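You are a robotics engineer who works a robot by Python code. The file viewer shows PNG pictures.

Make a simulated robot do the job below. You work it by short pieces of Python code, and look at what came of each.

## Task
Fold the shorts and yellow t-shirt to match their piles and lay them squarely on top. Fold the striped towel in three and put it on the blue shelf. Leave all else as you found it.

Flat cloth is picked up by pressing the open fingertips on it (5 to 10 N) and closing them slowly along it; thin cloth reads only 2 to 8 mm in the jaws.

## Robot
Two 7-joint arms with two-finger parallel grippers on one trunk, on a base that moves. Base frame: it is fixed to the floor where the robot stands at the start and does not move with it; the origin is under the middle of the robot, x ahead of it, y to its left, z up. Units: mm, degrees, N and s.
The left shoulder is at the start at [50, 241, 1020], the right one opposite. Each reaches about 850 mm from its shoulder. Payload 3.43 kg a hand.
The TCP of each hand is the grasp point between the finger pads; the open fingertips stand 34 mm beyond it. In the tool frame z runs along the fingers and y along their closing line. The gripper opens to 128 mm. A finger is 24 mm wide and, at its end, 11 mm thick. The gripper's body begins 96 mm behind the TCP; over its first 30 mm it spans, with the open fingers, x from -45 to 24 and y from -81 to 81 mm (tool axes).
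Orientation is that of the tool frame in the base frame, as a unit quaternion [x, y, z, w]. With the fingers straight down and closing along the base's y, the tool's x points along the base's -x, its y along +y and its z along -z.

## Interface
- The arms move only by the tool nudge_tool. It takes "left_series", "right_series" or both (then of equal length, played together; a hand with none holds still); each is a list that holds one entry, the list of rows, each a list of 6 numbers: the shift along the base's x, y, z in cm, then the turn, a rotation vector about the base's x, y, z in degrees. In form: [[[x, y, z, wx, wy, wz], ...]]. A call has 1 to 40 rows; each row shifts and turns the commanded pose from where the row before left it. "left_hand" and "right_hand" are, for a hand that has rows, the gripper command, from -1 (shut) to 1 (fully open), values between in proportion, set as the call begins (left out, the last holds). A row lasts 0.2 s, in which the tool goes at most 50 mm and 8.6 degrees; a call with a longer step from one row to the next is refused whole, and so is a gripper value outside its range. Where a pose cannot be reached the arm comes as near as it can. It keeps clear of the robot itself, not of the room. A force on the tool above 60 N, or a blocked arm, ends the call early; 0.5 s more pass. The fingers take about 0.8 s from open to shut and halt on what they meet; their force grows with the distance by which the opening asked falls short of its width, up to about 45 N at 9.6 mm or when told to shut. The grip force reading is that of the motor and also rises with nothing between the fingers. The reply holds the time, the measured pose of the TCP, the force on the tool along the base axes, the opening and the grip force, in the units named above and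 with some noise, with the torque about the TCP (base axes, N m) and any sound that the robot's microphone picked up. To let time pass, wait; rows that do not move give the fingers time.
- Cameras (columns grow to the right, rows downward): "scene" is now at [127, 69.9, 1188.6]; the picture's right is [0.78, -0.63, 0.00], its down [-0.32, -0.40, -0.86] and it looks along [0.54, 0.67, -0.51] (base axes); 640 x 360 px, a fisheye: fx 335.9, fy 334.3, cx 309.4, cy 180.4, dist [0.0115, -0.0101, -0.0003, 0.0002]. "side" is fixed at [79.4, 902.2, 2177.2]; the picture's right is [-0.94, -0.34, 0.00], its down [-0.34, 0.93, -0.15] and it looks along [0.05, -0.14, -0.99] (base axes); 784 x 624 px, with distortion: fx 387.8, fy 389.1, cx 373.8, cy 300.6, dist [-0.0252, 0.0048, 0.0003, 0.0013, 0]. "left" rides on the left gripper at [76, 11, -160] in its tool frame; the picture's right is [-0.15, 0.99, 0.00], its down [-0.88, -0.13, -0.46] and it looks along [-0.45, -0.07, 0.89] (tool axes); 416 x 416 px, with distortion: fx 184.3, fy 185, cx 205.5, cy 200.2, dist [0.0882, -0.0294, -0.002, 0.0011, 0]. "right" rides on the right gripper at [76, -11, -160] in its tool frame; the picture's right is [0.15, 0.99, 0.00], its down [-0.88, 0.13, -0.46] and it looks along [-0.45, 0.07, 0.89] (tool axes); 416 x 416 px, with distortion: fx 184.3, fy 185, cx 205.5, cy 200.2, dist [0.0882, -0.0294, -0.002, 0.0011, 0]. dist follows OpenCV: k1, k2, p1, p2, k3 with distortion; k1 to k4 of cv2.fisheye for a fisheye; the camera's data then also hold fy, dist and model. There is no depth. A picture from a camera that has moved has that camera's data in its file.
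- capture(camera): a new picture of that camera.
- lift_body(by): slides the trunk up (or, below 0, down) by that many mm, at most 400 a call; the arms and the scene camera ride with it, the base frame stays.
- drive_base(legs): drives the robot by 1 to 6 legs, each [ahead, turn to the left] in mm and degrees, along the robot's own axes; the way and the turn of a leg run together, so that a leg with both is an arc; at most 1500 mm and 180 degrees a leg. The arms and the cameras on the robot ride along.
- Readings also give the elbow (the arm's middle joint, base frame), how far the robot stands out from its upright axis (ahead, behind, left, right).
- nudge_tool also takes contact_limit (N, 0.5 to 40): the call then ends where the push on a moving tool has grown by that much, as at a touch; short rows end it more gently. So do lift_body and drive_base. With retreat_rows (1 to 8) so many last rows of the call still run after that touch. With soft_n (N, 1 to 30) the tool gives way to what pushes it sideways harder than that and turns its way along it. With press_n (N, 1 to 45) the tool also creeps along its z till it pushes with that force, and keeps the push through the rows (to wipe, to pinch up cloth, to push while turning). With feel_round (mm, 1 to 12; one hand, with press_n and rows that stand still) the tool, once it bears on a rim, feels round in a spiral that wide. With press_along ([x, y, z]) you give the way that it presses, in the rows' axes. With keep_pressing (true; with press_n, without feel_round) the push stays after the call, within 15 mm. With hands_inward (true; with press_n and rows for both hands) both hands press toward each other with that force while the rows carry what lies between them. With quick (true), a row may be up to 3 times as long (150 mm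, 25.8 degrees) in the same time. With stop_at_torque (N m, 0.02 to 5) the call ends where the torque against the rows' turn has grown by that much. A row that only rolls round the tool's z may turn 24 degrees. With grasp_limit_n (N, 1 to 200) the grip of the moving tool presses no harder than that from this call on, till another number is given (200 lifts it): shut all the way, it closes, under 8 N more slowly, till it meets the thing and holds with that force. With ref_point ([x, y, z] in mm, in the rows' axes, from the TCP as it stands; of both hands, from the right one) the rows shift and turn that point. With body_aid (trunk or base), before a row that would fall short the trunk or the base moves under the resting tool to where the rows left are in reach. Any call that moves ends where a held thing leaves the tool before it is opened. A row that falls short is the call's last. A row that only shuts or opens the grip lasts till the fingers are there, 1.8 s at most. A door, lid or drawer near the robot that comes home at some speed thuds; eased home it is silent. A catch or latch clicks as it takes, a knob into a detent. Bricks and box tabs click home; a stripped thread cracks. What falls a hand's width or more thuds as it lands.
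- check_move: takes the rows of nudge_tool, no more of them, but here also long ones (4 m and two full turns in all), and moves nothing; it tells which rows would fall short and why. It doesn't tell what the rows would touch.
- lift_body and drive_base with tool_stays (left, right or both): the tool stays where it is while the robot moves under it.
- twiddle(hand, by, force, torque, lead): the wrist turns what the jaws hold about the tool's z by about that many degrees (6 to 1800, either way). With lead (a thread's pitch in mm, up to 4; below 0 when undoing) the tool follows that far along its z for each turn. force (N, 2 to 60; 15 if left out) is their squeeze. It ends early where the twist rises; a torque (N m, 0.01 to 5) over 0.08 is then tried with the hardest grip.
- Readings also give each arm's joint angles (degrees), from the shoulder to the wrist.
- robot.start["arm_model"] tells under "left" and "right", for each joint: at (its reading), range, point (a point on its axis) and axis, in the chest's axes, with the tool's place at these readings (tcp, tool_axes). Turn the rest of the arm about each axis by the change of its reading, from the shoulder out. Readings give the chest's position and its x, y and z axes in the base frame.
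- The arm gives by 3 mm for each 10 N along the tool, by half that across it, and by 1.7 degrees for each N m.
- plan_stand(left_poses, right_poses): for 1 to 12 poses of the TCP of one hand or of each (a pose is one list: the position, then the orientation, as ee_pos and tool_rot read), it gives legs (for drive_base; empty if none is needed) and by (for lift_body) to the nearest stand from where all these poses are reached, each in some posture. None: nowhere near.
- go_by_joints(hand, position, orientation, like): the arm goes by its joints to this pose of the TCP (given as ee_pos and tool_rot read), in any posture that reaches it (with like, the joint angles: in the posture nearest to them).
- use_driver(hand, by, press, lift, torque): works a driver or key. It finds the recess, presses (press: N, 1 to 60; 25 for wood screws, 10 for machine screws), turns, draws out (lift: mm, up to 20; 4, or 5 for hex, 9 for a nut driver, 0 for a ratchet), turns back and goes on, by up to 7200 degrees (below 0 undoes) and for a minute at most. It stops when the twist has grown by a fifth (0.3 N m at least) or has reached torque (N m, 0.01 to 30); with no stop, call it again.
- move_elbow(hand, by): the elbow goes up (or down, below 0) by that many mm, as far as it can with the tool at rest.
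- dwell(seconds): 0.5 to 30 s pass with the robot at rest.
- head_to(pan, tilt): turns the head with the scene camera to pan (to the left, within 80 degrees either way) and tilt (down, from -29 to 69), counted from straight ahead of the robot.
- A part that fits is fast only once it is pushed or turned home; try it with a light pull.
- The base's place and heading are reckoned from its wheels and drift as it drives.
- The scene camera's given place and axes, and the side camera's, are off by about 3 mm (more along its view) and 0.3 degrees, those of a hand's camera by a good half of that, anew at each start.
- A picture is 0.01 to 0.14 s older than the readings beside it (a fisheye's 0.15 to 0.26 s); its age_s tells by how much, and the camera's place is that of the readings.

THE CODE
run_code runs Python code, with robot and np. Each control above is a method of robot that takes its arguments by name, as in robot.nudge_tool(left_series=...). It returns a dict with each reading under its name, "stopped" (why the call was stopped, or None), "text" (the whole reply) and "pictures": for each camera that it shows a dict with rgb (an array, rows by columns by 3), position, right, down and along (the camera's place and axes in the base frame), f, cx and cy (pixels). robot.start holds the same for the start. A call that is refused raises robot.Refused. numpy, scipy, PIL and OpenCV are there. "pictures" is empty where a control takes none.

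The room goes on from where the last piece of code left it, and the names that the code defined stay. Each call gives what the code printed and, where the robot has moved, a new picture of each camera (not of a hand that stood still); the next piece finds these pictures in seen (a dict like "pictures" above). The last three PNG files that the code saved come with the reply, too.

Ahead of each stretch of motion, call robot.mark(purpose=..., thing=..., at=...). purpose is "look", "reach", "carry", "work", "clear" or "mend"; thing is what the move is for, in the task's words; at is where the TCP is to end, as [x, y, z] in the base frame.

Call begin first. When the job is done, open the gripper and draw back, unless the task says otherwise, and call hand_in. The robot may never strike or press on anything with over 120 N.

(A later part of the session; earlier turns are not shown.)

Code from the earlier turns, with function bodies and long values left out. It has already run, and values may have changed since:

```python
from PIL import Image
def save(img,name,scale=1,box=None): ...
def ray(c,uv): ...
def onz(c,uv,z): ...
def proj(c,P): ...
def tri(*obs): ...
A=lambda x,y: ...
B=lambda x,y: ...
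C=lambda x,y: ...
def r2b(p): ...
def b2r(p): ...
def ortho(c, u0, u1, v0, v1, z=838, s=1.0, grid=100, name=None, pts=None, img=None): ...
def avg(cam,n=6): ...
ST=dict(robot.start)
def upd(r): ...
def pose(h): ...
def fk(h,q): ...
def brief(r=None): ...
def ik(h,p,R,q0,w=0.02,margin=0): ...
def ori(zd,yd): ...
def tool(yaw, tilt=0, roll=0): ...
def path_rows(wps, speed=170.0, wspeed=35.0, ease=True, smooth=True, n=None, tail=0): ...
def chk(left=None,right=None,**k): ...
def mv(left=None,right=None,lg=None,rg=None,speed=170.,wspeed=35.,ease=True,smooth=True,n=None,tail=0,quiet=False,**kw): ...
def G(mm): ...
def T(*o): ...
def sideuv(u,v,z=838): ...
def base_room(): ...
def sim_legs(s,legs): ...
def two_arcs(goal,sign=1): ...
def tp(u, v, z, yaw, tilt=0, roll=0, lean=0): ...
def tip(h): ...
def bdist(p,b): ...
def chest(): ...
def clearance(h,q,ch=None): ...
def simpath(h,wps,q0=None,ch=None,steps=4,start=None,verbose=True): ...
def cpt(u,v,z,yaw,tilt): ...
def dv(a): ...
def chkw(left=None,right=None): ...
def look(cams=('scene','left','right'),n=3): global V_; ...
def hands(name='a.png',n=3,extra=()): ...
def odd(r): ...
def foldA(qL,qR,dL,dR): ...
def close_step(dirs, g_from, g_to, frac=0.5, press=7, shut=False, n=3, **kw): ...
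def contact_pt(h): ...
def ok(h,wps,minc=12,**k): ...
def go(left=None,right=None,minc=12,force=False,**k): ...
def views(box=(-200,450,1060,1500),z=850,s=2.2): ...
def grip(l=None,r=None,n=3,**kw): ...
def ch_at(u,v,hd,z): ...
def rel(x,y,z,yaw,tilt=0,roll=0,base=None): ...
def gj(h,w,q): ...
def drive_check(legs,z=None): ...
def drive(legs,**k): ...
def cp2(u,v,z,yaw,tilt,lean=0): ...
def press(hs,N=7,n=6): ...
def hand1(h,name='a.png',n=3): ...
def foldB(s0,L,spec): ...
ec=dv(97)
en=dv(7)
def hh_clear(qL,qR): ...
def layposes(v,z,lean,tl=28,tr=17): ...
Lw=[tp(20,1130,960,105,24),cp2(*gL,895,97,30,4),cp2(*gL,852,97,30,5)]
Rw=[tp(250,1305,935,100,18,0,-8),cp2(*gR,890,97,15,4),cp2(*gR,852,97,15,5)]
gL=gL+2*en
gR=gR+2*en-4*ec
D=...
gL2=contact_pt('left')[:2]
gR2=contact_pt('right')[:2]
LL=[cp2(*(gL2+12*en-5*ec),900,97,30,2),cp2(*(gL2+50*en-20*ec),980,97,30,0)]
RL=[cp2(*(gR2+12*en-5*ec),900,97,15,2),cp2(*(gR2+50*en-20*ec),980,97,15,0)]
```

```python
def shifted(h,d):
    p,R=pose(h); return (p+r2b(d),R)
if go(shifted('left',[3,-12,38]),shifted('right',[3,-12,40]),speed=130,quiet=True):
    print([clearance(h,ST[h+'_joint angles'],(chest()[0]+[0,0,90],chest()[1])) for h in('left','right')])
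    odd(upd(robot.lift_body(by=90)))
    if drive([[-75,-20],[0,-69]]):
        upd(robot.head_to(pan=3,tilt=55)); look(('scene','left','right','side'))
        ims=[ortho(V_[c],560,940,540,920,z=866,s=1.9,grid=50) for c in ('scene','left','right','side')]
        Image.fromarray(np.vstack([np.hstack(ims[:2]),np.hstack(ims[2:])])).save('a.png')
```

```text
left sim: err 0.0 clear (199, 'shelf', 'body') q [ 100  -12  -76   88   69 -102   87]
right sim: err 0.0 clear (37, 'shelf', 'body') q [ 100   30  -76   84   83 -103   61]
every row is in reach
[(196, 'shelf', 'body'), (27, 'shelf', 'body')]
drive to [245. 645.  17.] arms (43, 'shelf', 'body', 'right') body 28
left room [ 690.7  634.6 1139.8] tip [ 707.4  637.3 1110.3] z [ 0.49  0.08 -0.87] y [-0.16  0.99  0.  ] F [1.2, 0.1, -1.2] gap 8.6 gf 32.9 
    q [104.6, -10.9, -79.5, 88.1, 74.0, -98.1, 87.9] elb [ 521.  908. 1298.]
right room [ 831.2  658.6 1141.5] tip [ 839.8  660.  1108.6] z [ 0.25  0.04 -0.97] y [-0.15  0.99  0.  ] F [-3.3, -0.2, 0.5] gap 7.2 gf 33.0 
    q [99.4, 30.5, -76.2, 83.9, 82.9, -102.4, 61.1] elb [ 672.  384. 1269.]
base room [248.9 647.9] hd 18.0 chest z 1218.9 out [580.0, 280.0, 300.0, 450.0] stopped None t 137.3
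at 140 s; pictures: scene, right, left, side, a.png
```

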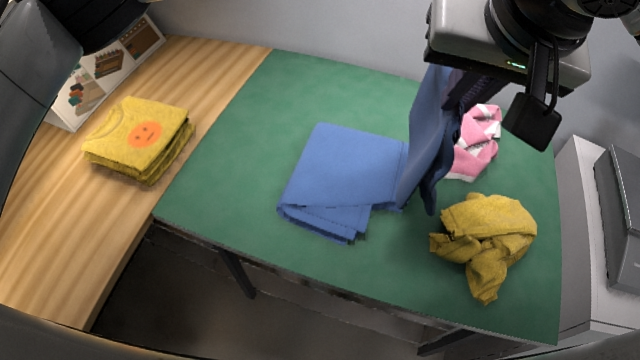

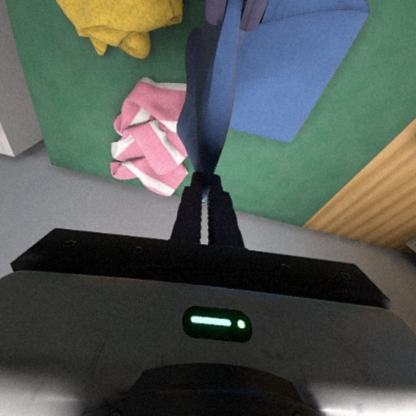

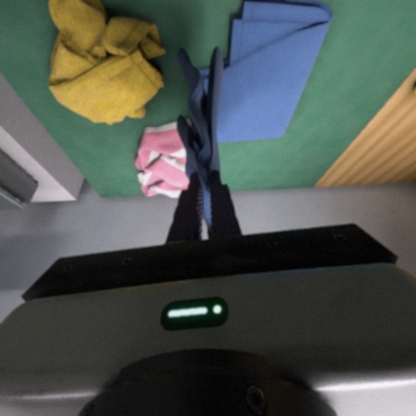

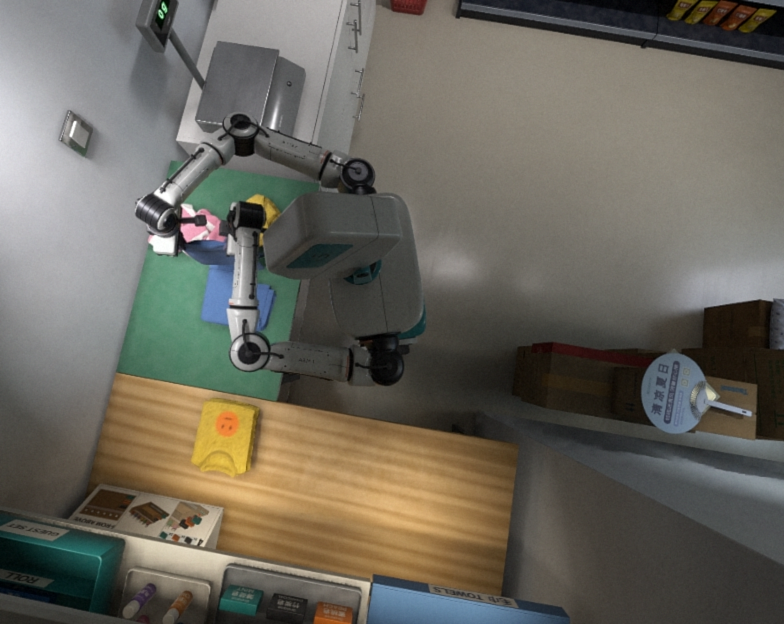

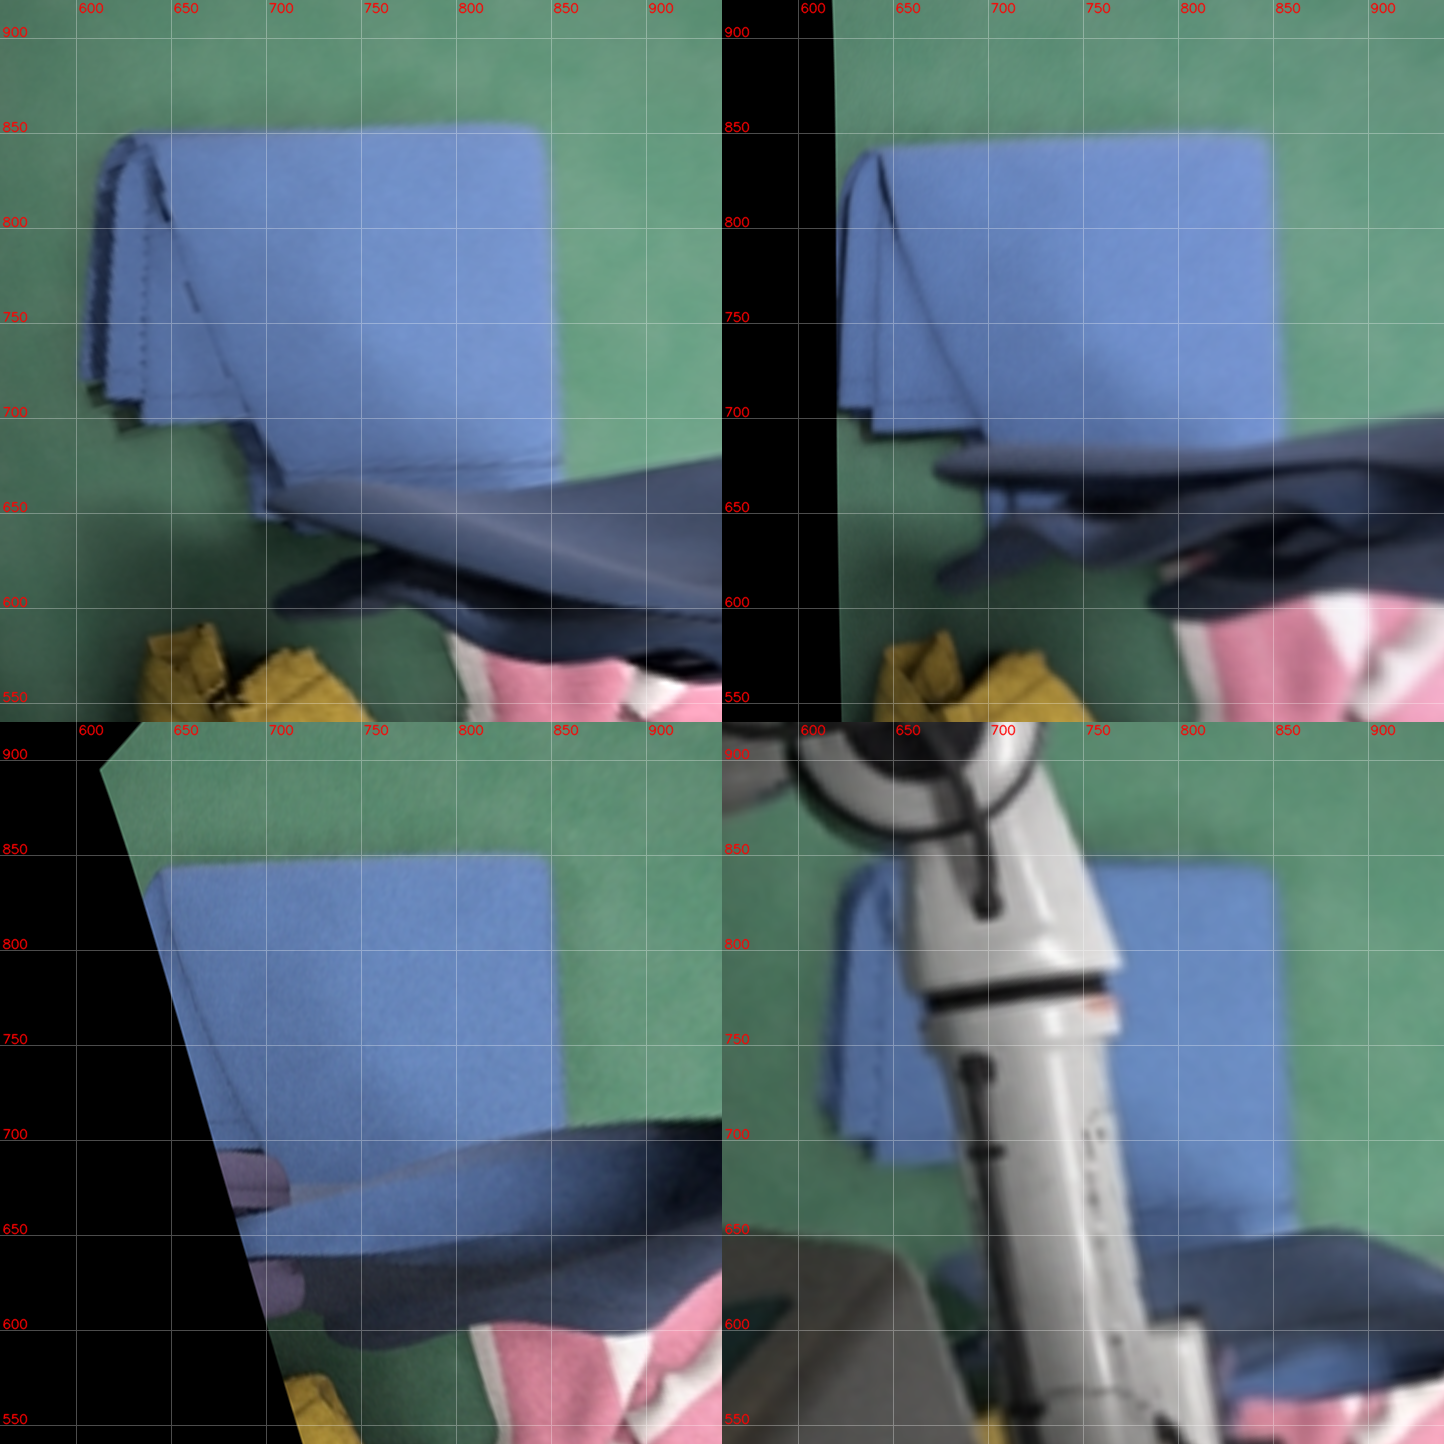

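```python
save(V_['scene']['rgb'],'a.png',6,(360,60,520,240)); save(V_['left']['rgb'],'b.png',6,(140,20,280,220))
```

```text
at 140 s; pictures: a.png, b.png
```

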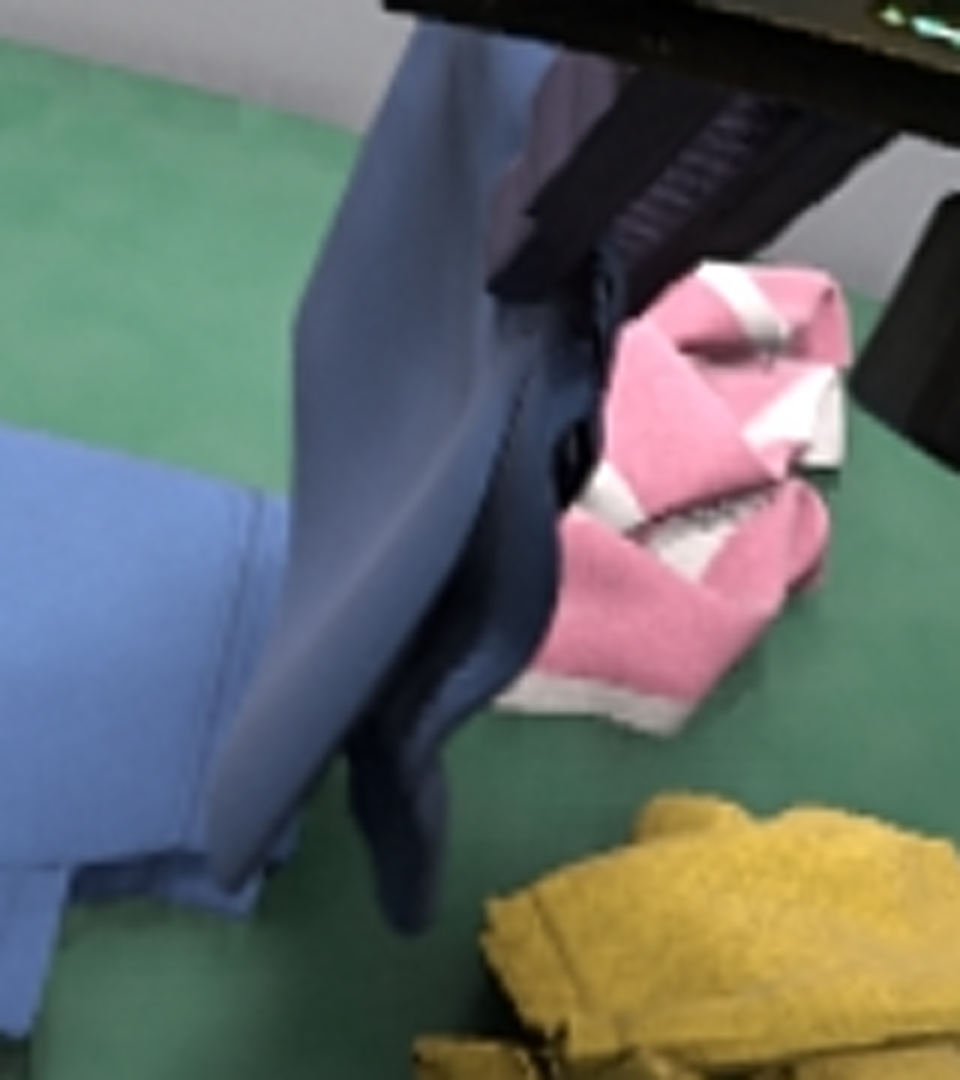

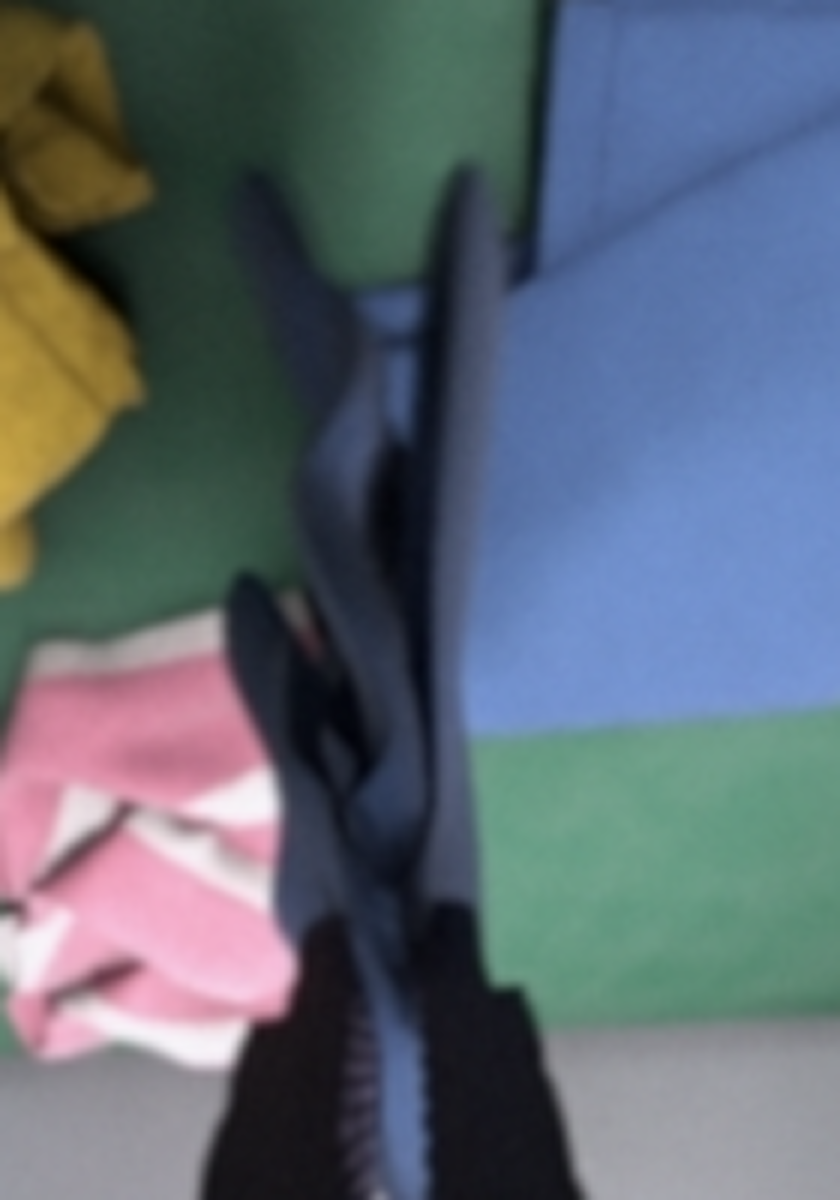

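```python
def zp(box,s): return lambda x,y:(box[0]+(x+.5)/s-.5,box[1]+(y+.5)/s-.5)
a=zp((360,60),6); b=zp((140,20),6)
print(T((V_['scene'],a(225,888)),(V_['left'],b(468,160))),T((V_['scene'],a(408,935)),(V_['left'],b(252,170))))
print(contact_pt('left'),contact_pt('right'))
sep=np.linalg.norm(contact_pt('left')-contact_pt('right')); print(sep)
def lay(v,z,lean):
    du=(835-v)*0.035
    return cp2(686+du,v-2.3,z,2,30,lean),cp2(686+sep+du,v+2.3,z,2,15,lean)
PT=[lay(622,1068,0),lay(632,1040,0),lay(652,1006,0),lay(700,984,-5),lay(755,940,-14),lay(795,903,-24),lay(815,884,-30)]
qa=simpath('left',[p[0] for p in PT]); qb=simpath('right',[p[1] for p in PT]); print(hh_clear(qa,qb)); chkw([p[0] for p in PT],[p[1] for p in PT])
```

```text
(array([642., 662., 955.]), [1.1, 1.1]) (array([642., 618., 959.]), [0.9, 0.9])
[ 697.05925636  635.01421481 1104.3416525 ] [ 828.34462646  657.61483129 1105.66235728]
133.22304804042747
left q [101 -10 -83  92  71 -93  85] err 0.0 elb [ 525.  911. 1278.] (327, 'scale', 'body')
left q [ 98  -8 -86  95  68 -91  87] err 0.0 elb [ 526.  923. 1264.] (304, 'green', 'body')
left q [ 95  -5 -89  99  65 -88  88] err 0.0 elb [ 526.  943. 1246.] (270, 'green', 'body')
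left q [ 94   0 -93 103  64 -90  89] err 0.0 elb [ 521.  966. 1242.] (241, 'green', 'body')
left q [  92    1 -100  103   60  -93   92] err 0.0 elb [ 520.  974. 1228.] (183, 'green', 'body')
left q [  90   -2 -107   99   57  -97   94] err 0.0 elb [ 523.  961. 1212.] (128, 'green', 'body')
left q [  88   -4 -111   95   57  -99   95] err 0.0 elb [ 525.  948. 1200.] (97, 'green', 'body')
right q [  96   37  -78   91   81 -101   68] err 0.0 elb [ 668.  351. 1249.] (205, 'scale', 'elbow')
right q [ 93  36 -79  92  79 -98  70] err 0.0 elb [ 670.  356. 1237.] (196, 'scale', 'elbow')
right q [ 90  33 -81  91  76 -95  72] err 0.0 elb [ 674.  370. 1222.] (188, 'scale', 'elbow')
right q [ 87  29 -81  88  74 -89  73] err 0.0 elb [ 678.  392. 1207.] (186, 'scale', 'elbow')
right q [ 80  27 -80  86  71 -77  73] err 0.0 elb [ 676.  405. 1175.] (167, 'scale', 'elbow')
right q [ 74  27 -79  84  69 -64  70] err 0.0 elb [ 669.  403. 1142.] (140, 'green', 'body')
right q [ 69  26 -78  82  69 -56  66] err 0.0 elb [ 663.  402. 1122.] (108, 'green', 'body')
7.0
every row is in reach
at 140 s; pictures: scene, side
```

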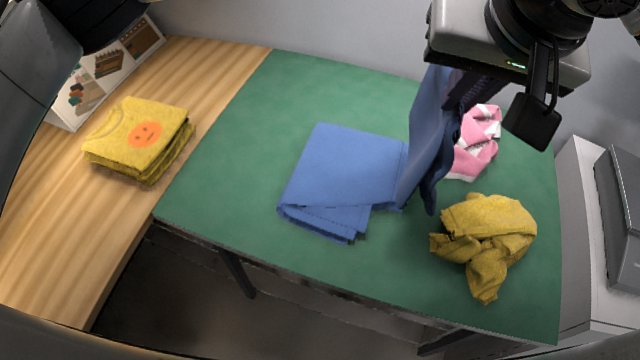

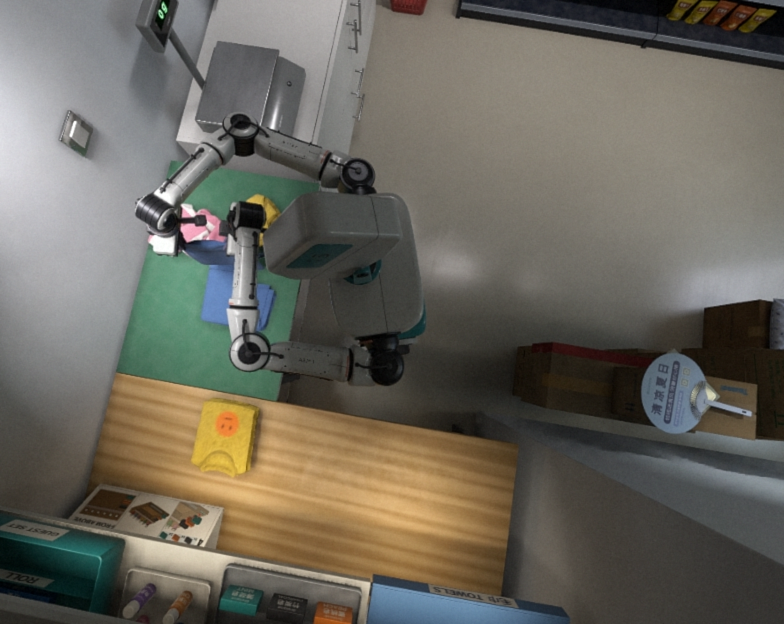

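```python
PT=[lay(642,1055,0),lay(654,1022,0),lay(672,1007,0),lay(722,1001,-3)]
def quad(box,z,s=1.9,name='a.png',cams=('scene','left','right','side'),pts=None):
    look(cams)
    ims=[ortho(V_[c],*box,z=z,s=s,grid=50,pts=pts) for c in cams]
    Image.fromarray(np.vstack([np.hstack(ims[:2]),np.hstack(ims[2:])]) if len(ims)==4 else np.hstack(ims)).save(name)
if go([p[0] for p in PT],[p[1] for p in PT],speed=90):
    quad((560,940,540,920),866); save(V_['scene']['rgb'],'b.png',5,(260,60,500,270)); save(V_['left']['rgb'],'c.png',4,(100,0,340,240))
```

```text
left sim: err 0.0 clear (261, 'green', 'body') q [ 95   5 -90 107  65 -89  87]
right sim: err 0.0 clear (197, 'scale', 'elbow') q [ 90  23 -81  83  75 -92  74]
every row is in reach
left room [ 684.   718.  1036.7] tip [ 700.7  720.3 1007.2] z [ 0.49  0.07 -0.87] y [-0.06  1.    0.04] F [0.6, -0.1, -1.1] gap 8.6 gf 33.0 
    q [94.8, 5.6, -90.1, 106.7, 64.8, -89.5, 86.3] elb [ 511.  997. 1246.]
right room [ 826.2  723.  1036.5] tip [ 834.9  724.9 1003.7] z [ 0.26  0.06 -0.96] y [-0.04  1.    0.05] F [-0.4, -0.2, 1.1] gap 6.8 gf 32.6 
    q [89.0, 23.3, -80.4, 82.7, 74.2, -92.2, 73.6] elb [ 681.  424. 1218.]
base room [248.9 647.9] hd 18.0 chest z 1219.5 out [600.0, 280.0, 300.0, 410.0] stopped None t 142.3
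at 143 s; pictures: scene, right, left, side, a.png, b.png, c.png
```

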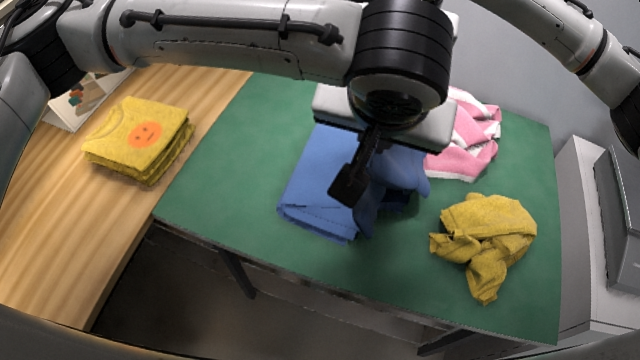

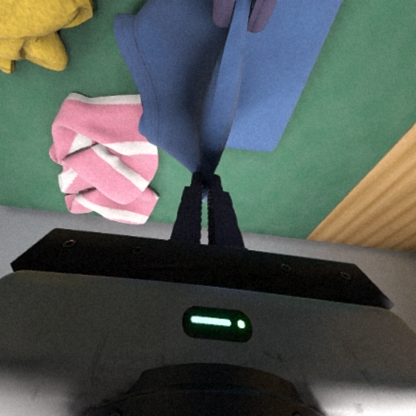

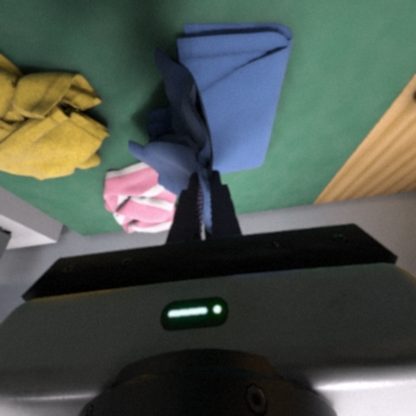

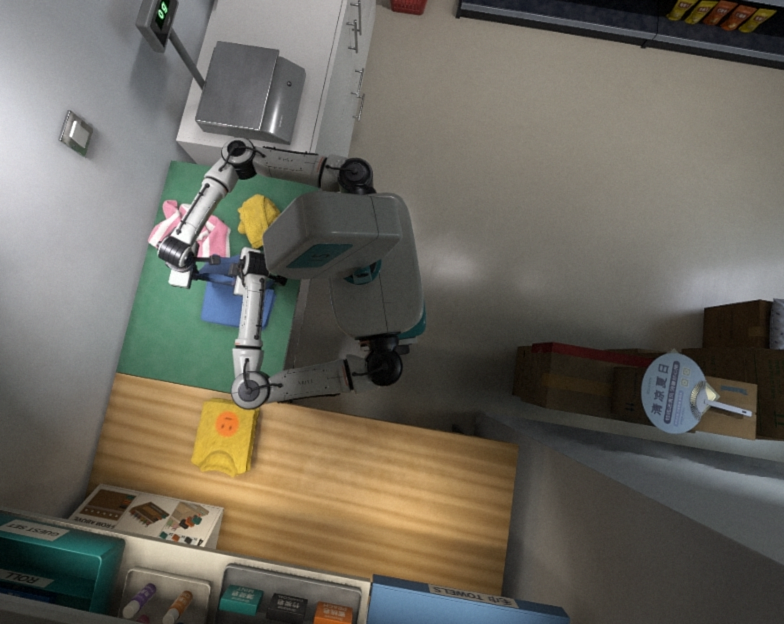

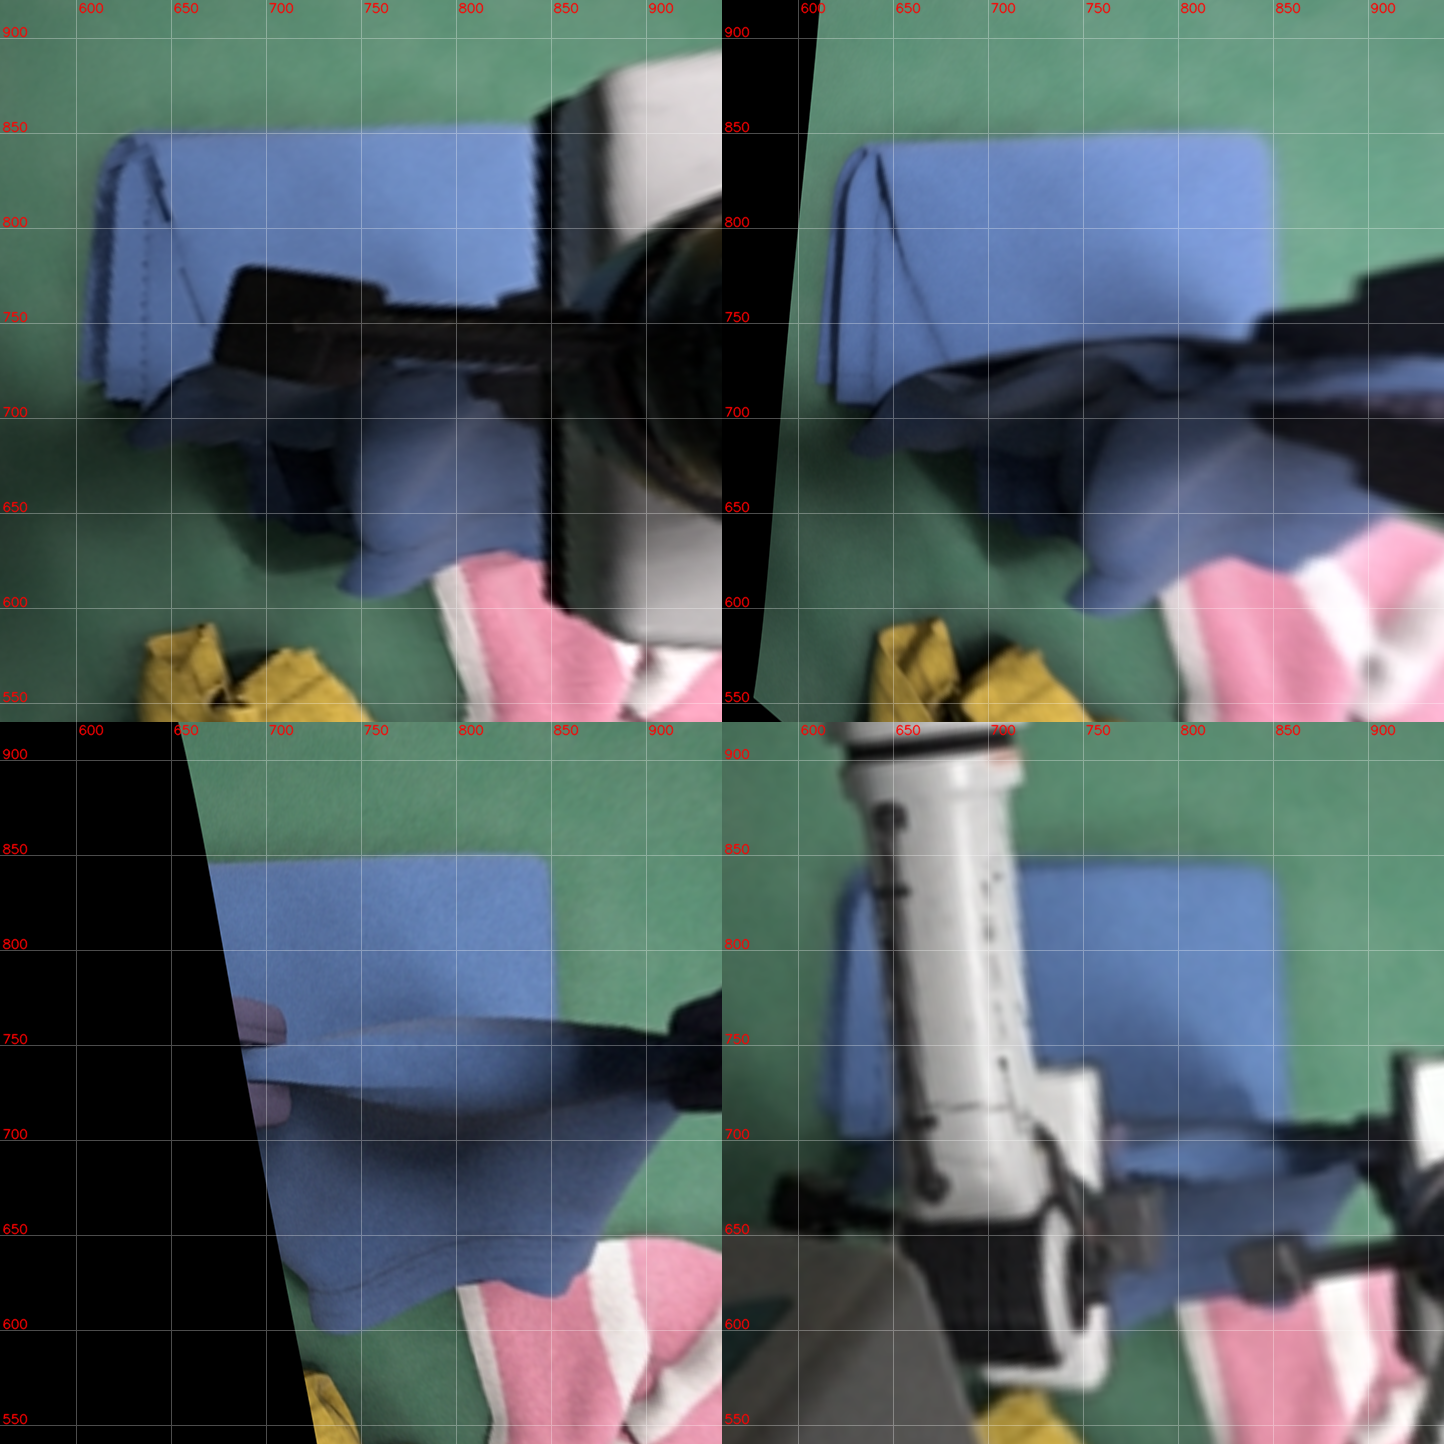

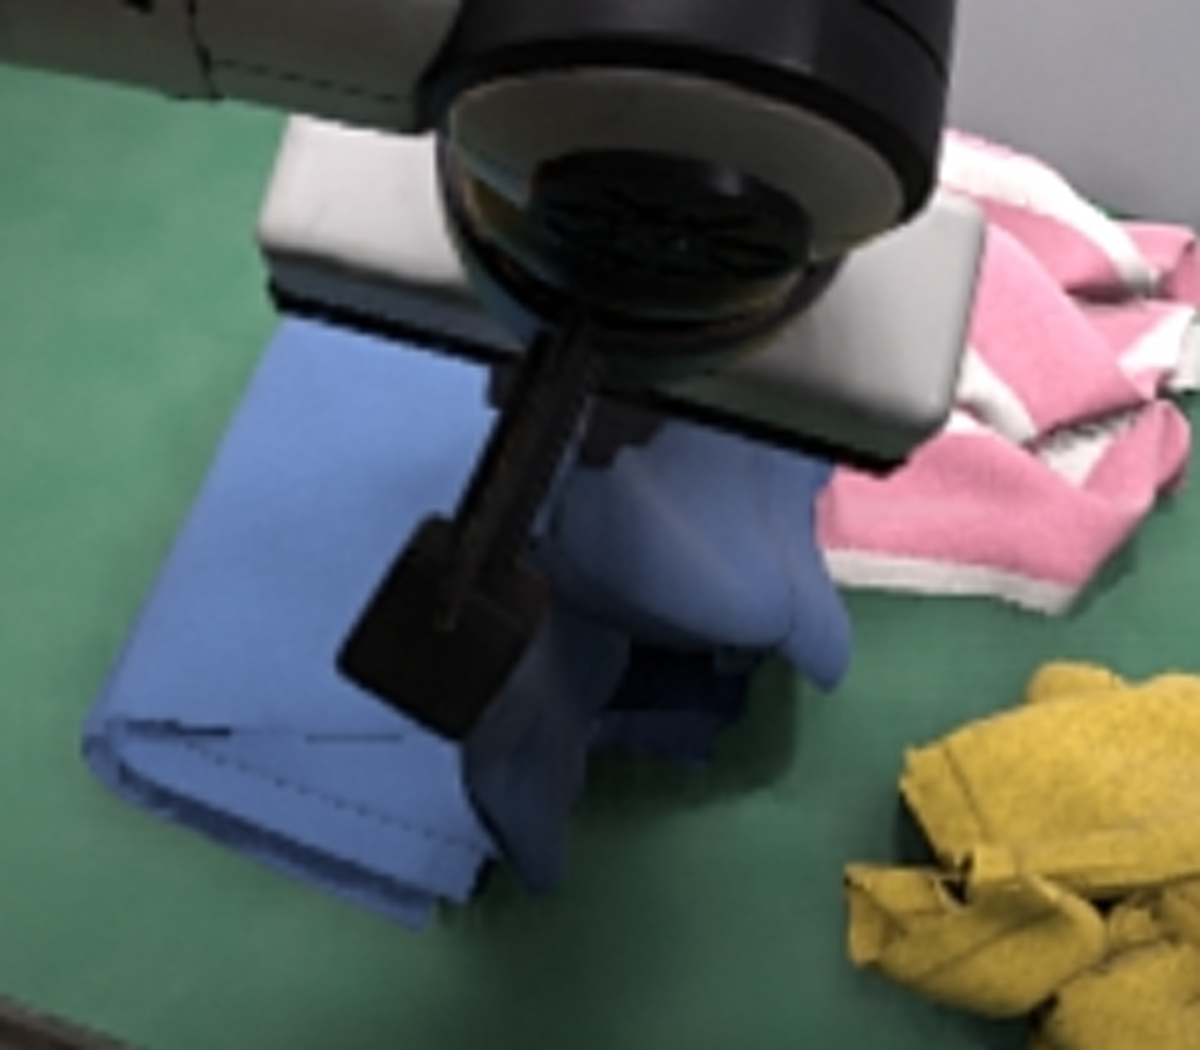

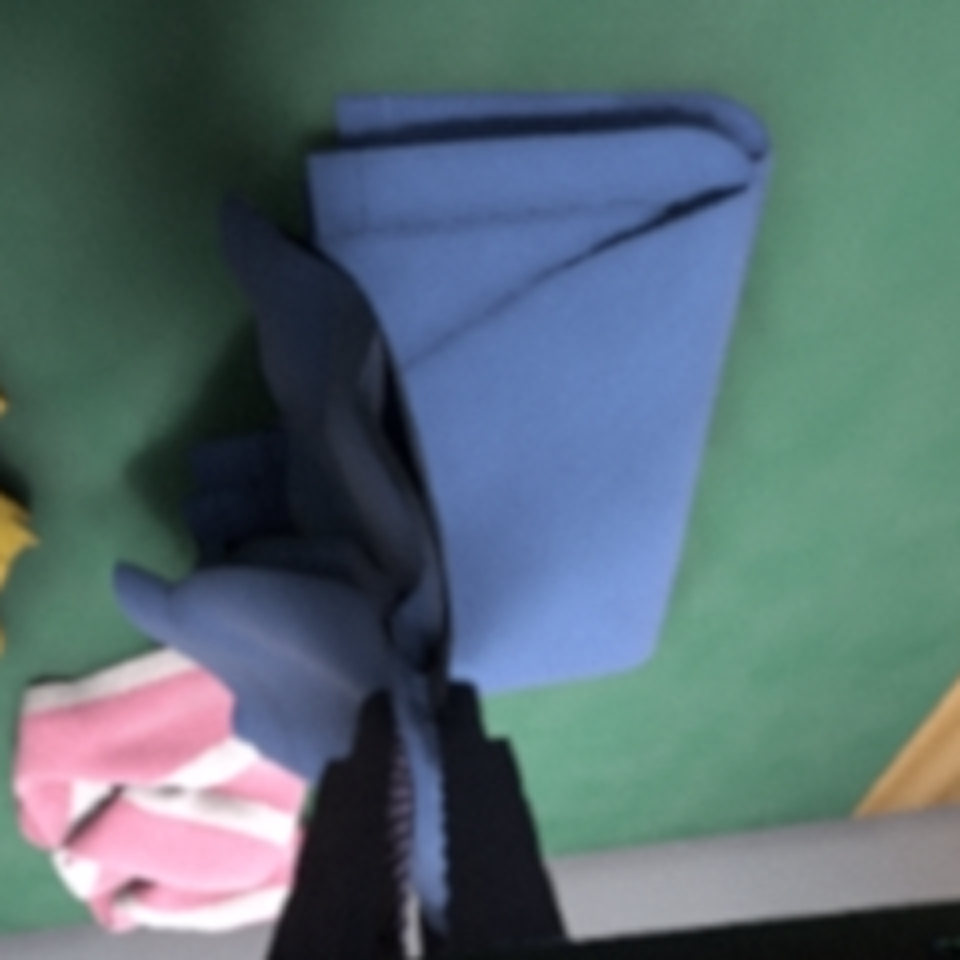

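```python
def lay2(v,z,lean,d=-6):
    a,b=lay(v,z,lean); s=r2b([d,0,0]); return (a[0]+s,a[1]),(b[0]+s,b[1])
PT=[lay2(762,984,-6,-3),lay2(792,950,-10),lay2(803,915,-14)]
if go([p[0] for p in PT],[p[1] for p in PT],speed=80):
    quad((560,940,540,920),872); save(V_['scene']['rgb'],'b.png',5,(240,80,480,270)); save(V_['left']['rgb'],'c.png',4,(70,0,310,240))
```

```text
left sim: err 0.0 clear (158, 'green', 'body') q [  89   10 -103  109   54  -91   91]
right sim: err 0.0 clear (172, 'green', 'body') q [ 79  18 -82  78  68 -75  75]
every row is in reach
left room [674.9 792.3 949.6] tip [691.3 801.2 921.2] z [ 0.48  0.26 -0.84] y [-0.16  0.96  0.21] F [1.5, 0.4, 0.2] gap 8.6 gf 33.0 
    q [89.2, 9.7, -102.8, 109.7, 54.1, -91.2, 91.3] elb [ 504. 1019. 1211.]
right room [817.2 796.9 950. ] tip [825.4 805.6 918.2] z [ 0.24  0.26 -0.94] y [-0.1   0.97  0.24] F [-1.7, -1.0, 2.0] gap 6.8 gf 32.4 
    q [78.8, 18.7, -82.1, 78.8, 68.1, -74.4, 74.5] elb [ 675.  447. 1164.]
base room [248.9 647.9] hd 18.0 chest z 1219.2 out [610.0, 280.0, 330.0, 390.0] stopped None t 145.2
at 145 s; pictures: scene, right, left, side, a.png, b.png, c.png
```

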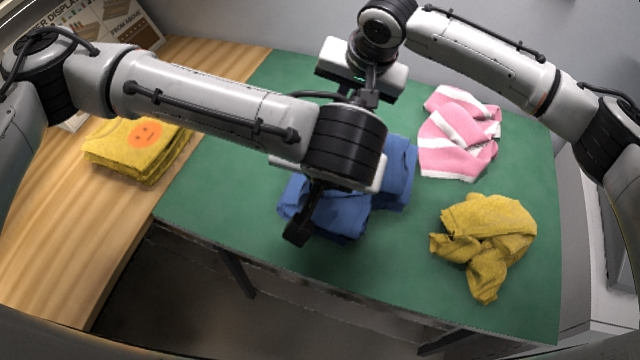

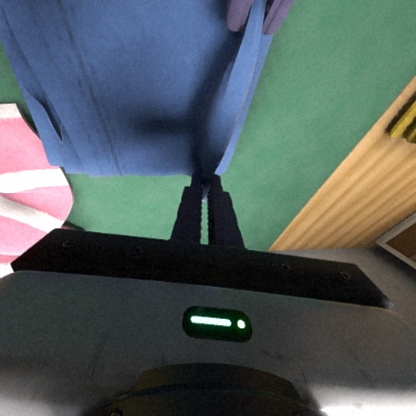

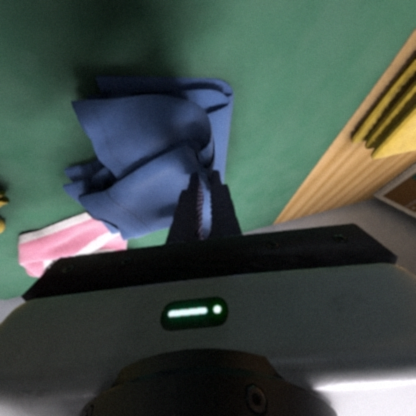

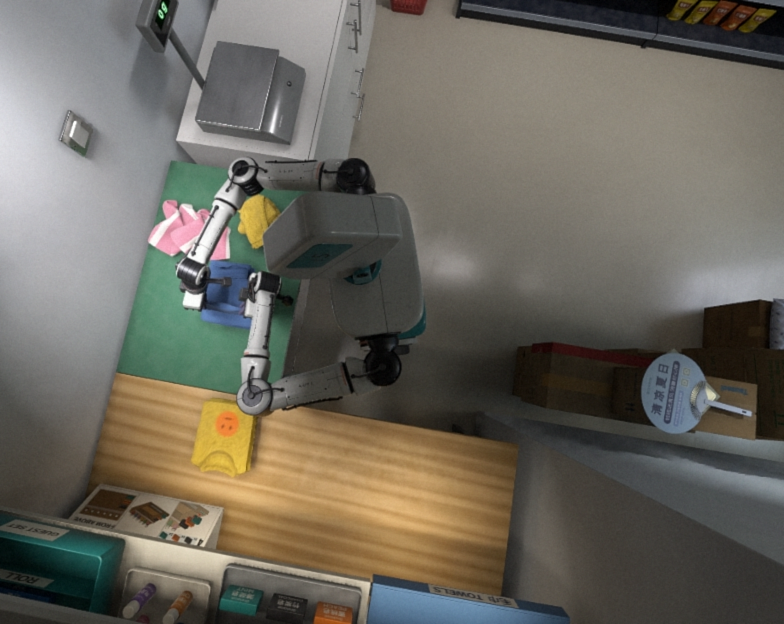

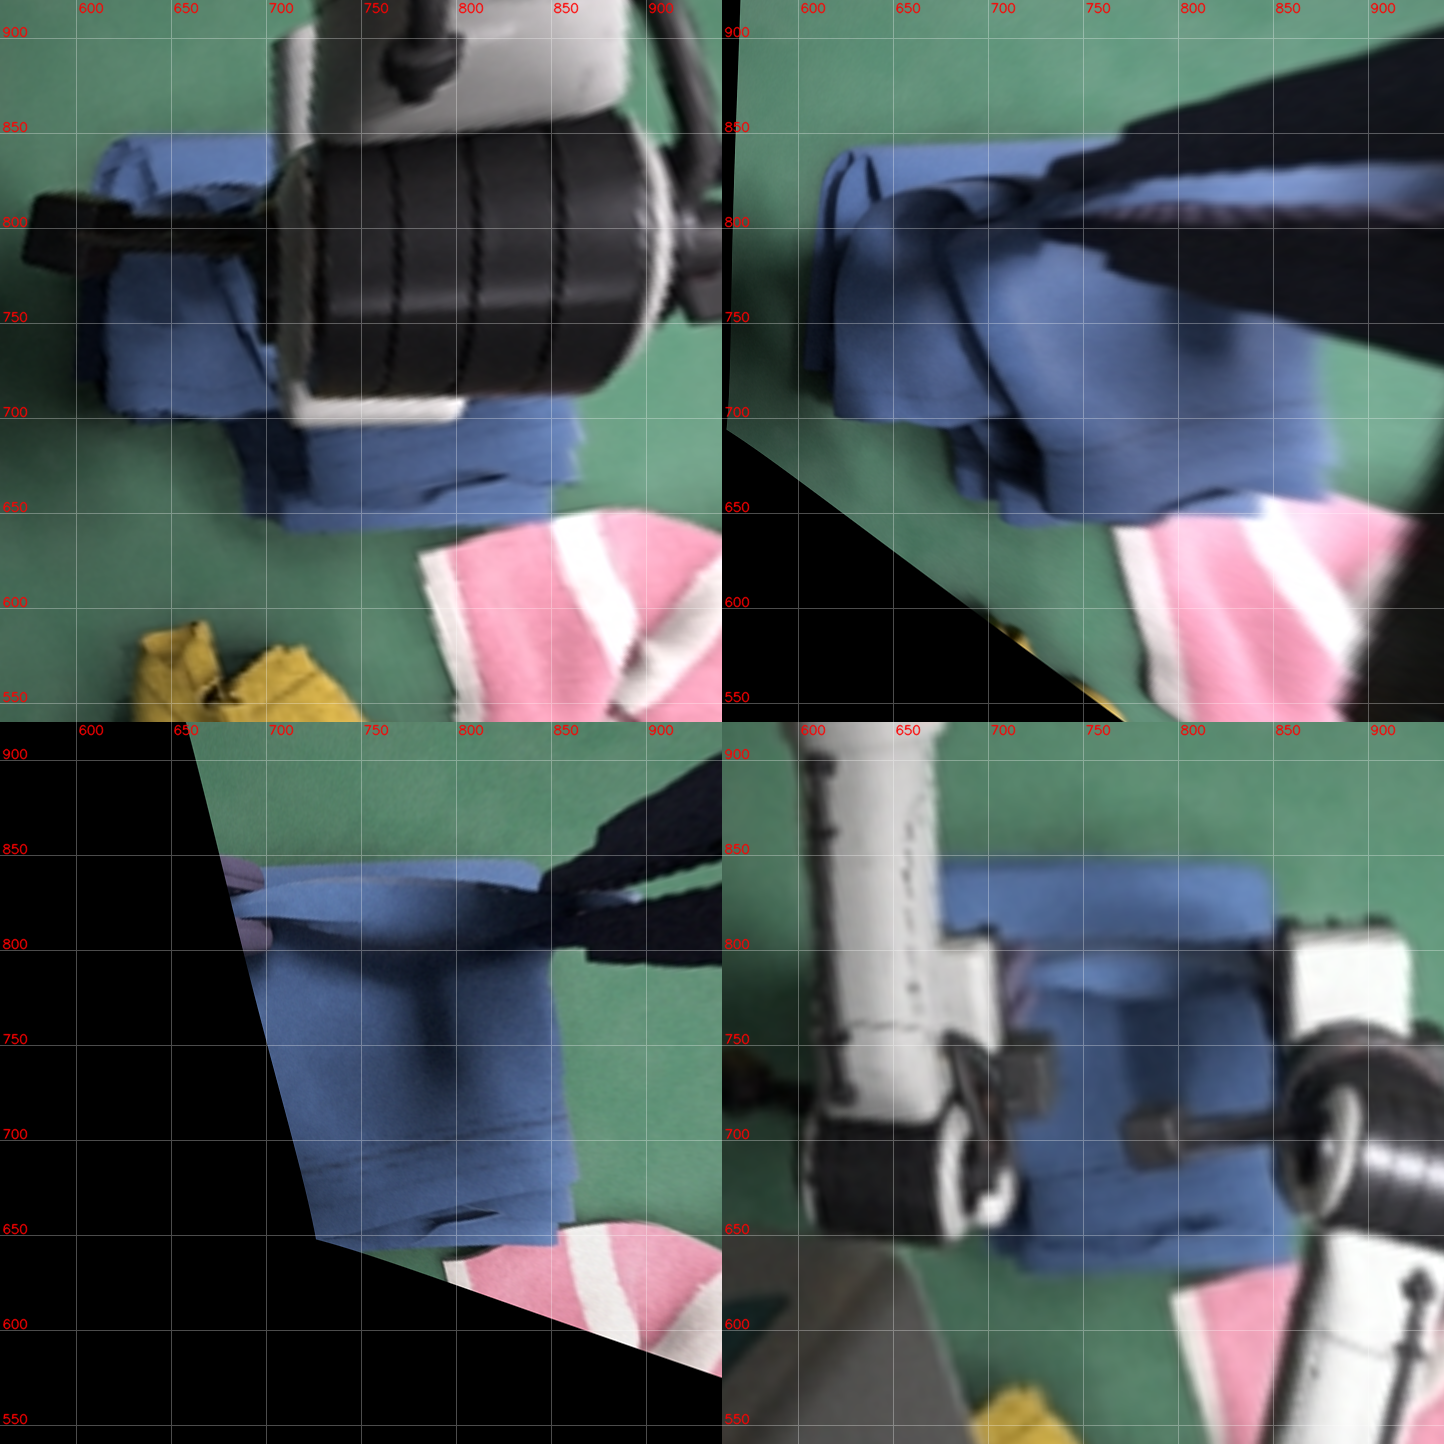

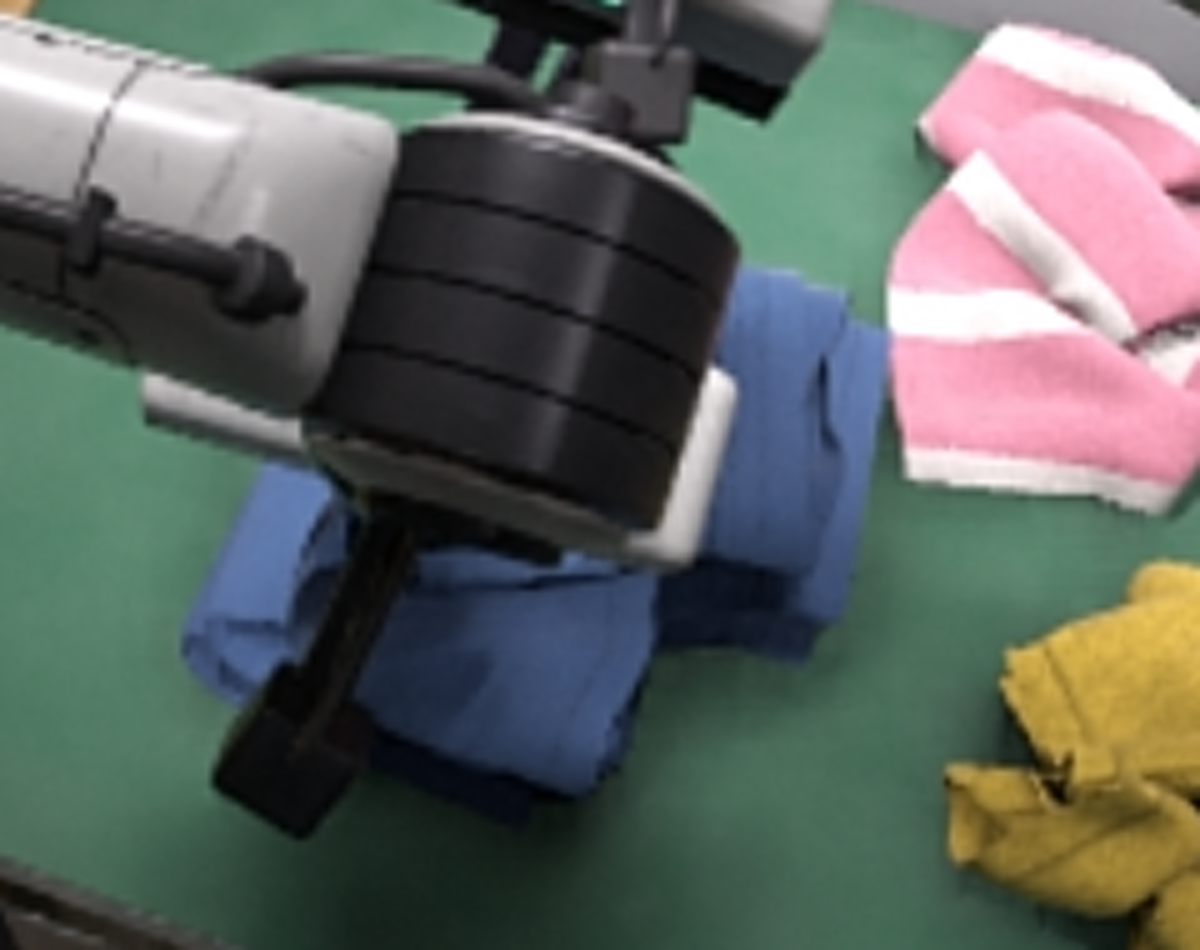

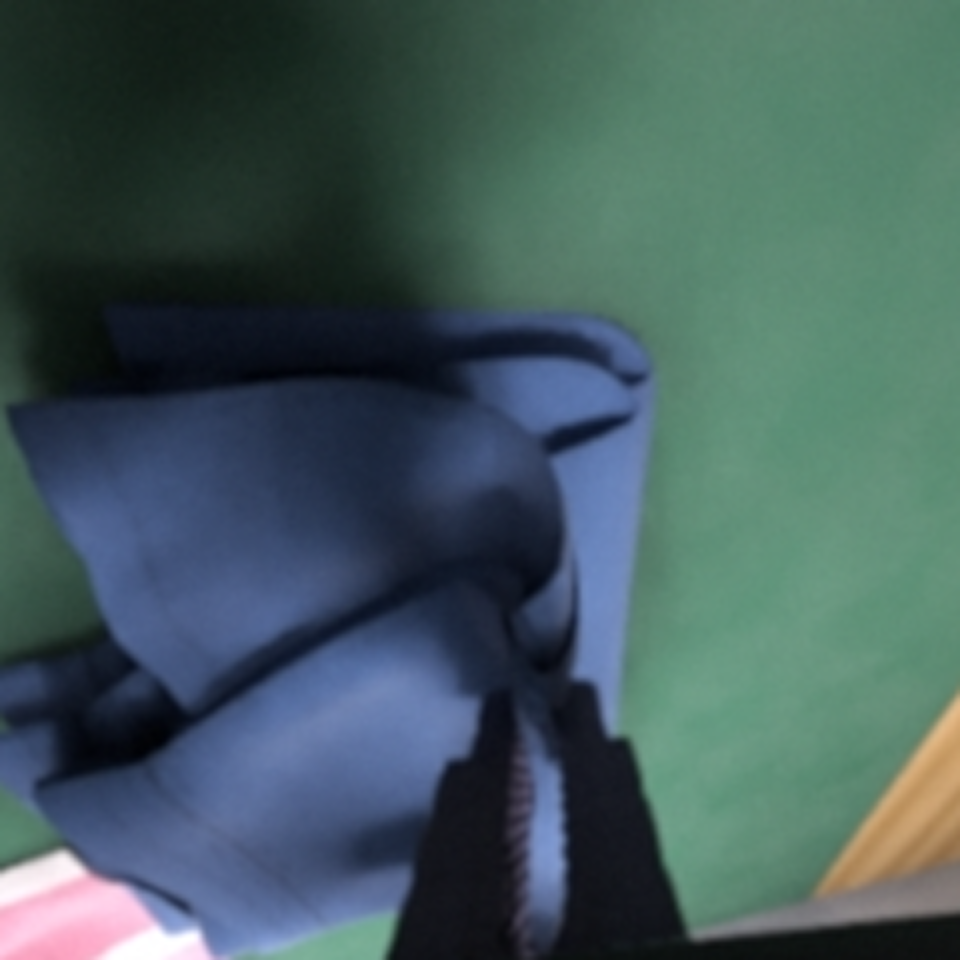

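```python
PT=[lay2(804,892,-18)]
if go([p[0] for p in PT],[p[1] for p in PT],speed=60,quiet=True):
    robot.mark(purpose='clear',thing='shorts',at=lay2(812,970,-10)[1][0].round().tolist())
    grip(36,36,n=3)
    PT=[lay2(815,925,-18),lay2(822,975,-10)]
    go([p[0] for p in PT],[p[1] for p in PT],speed=110)
    quad((560,940,540,920),880); save(V_['right']['rgb'],'b.png',4,(40,0,340,240)); save(V_['left']['rgb'],'c.png',4,(70,0,310,240))
```

```text
left sim: err 0.0 clear (128, 'green', 'body') q [  87    6 -106  106   53  -93   93]
right sim: err 0.0 clear (141, 'green', 'body') q [ 75  21 -82  80  67 -69  74]
every row is in reach
left sim: err 0.0 clear (145, 'green', 'body') q [ 94  18 -95 115  61 -91  85]
right sim: err 0.0 clear (158, 'green', 'body') q [ 86  11 -80  72  72 -83  74]
every row is in reach
left room [ 674.3  813.2 1010.4] tip [690.8 819.7 981.4] z [ 0.49  0.19 -0.85] y [-0.12  0.98  0.15] F [-1.5, 1.4, -0.2] gap 36.0 gf 0.1 
    q [94.7, 17.9, -95.7, 115.2, 61.3, -90.5, 85.1] elb [ 483. 1057. 1241.]
right room [ 817.2  818.6 1011. ] tip [825.6 824.8 978.6] z [ 0.25  0.18 -0.95] y [-0.09  0.98  0.16] F [-1.8, 0.2, -0.5] gap 36.0 gf 0.1 
    q [86.4, 11.2, -80.9, 71.3, 72.2, -83.4, 73.8] elb [ 675.  489. 1202.]
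base room [248.9 647.9] hd 18.0 chest z 1218.2 out [620.0, 280.0, 370.0, 350.0] stopped None t 149.6
at 150 s; pictures: scene, right, left, side, a.png, b.png, c.png
```

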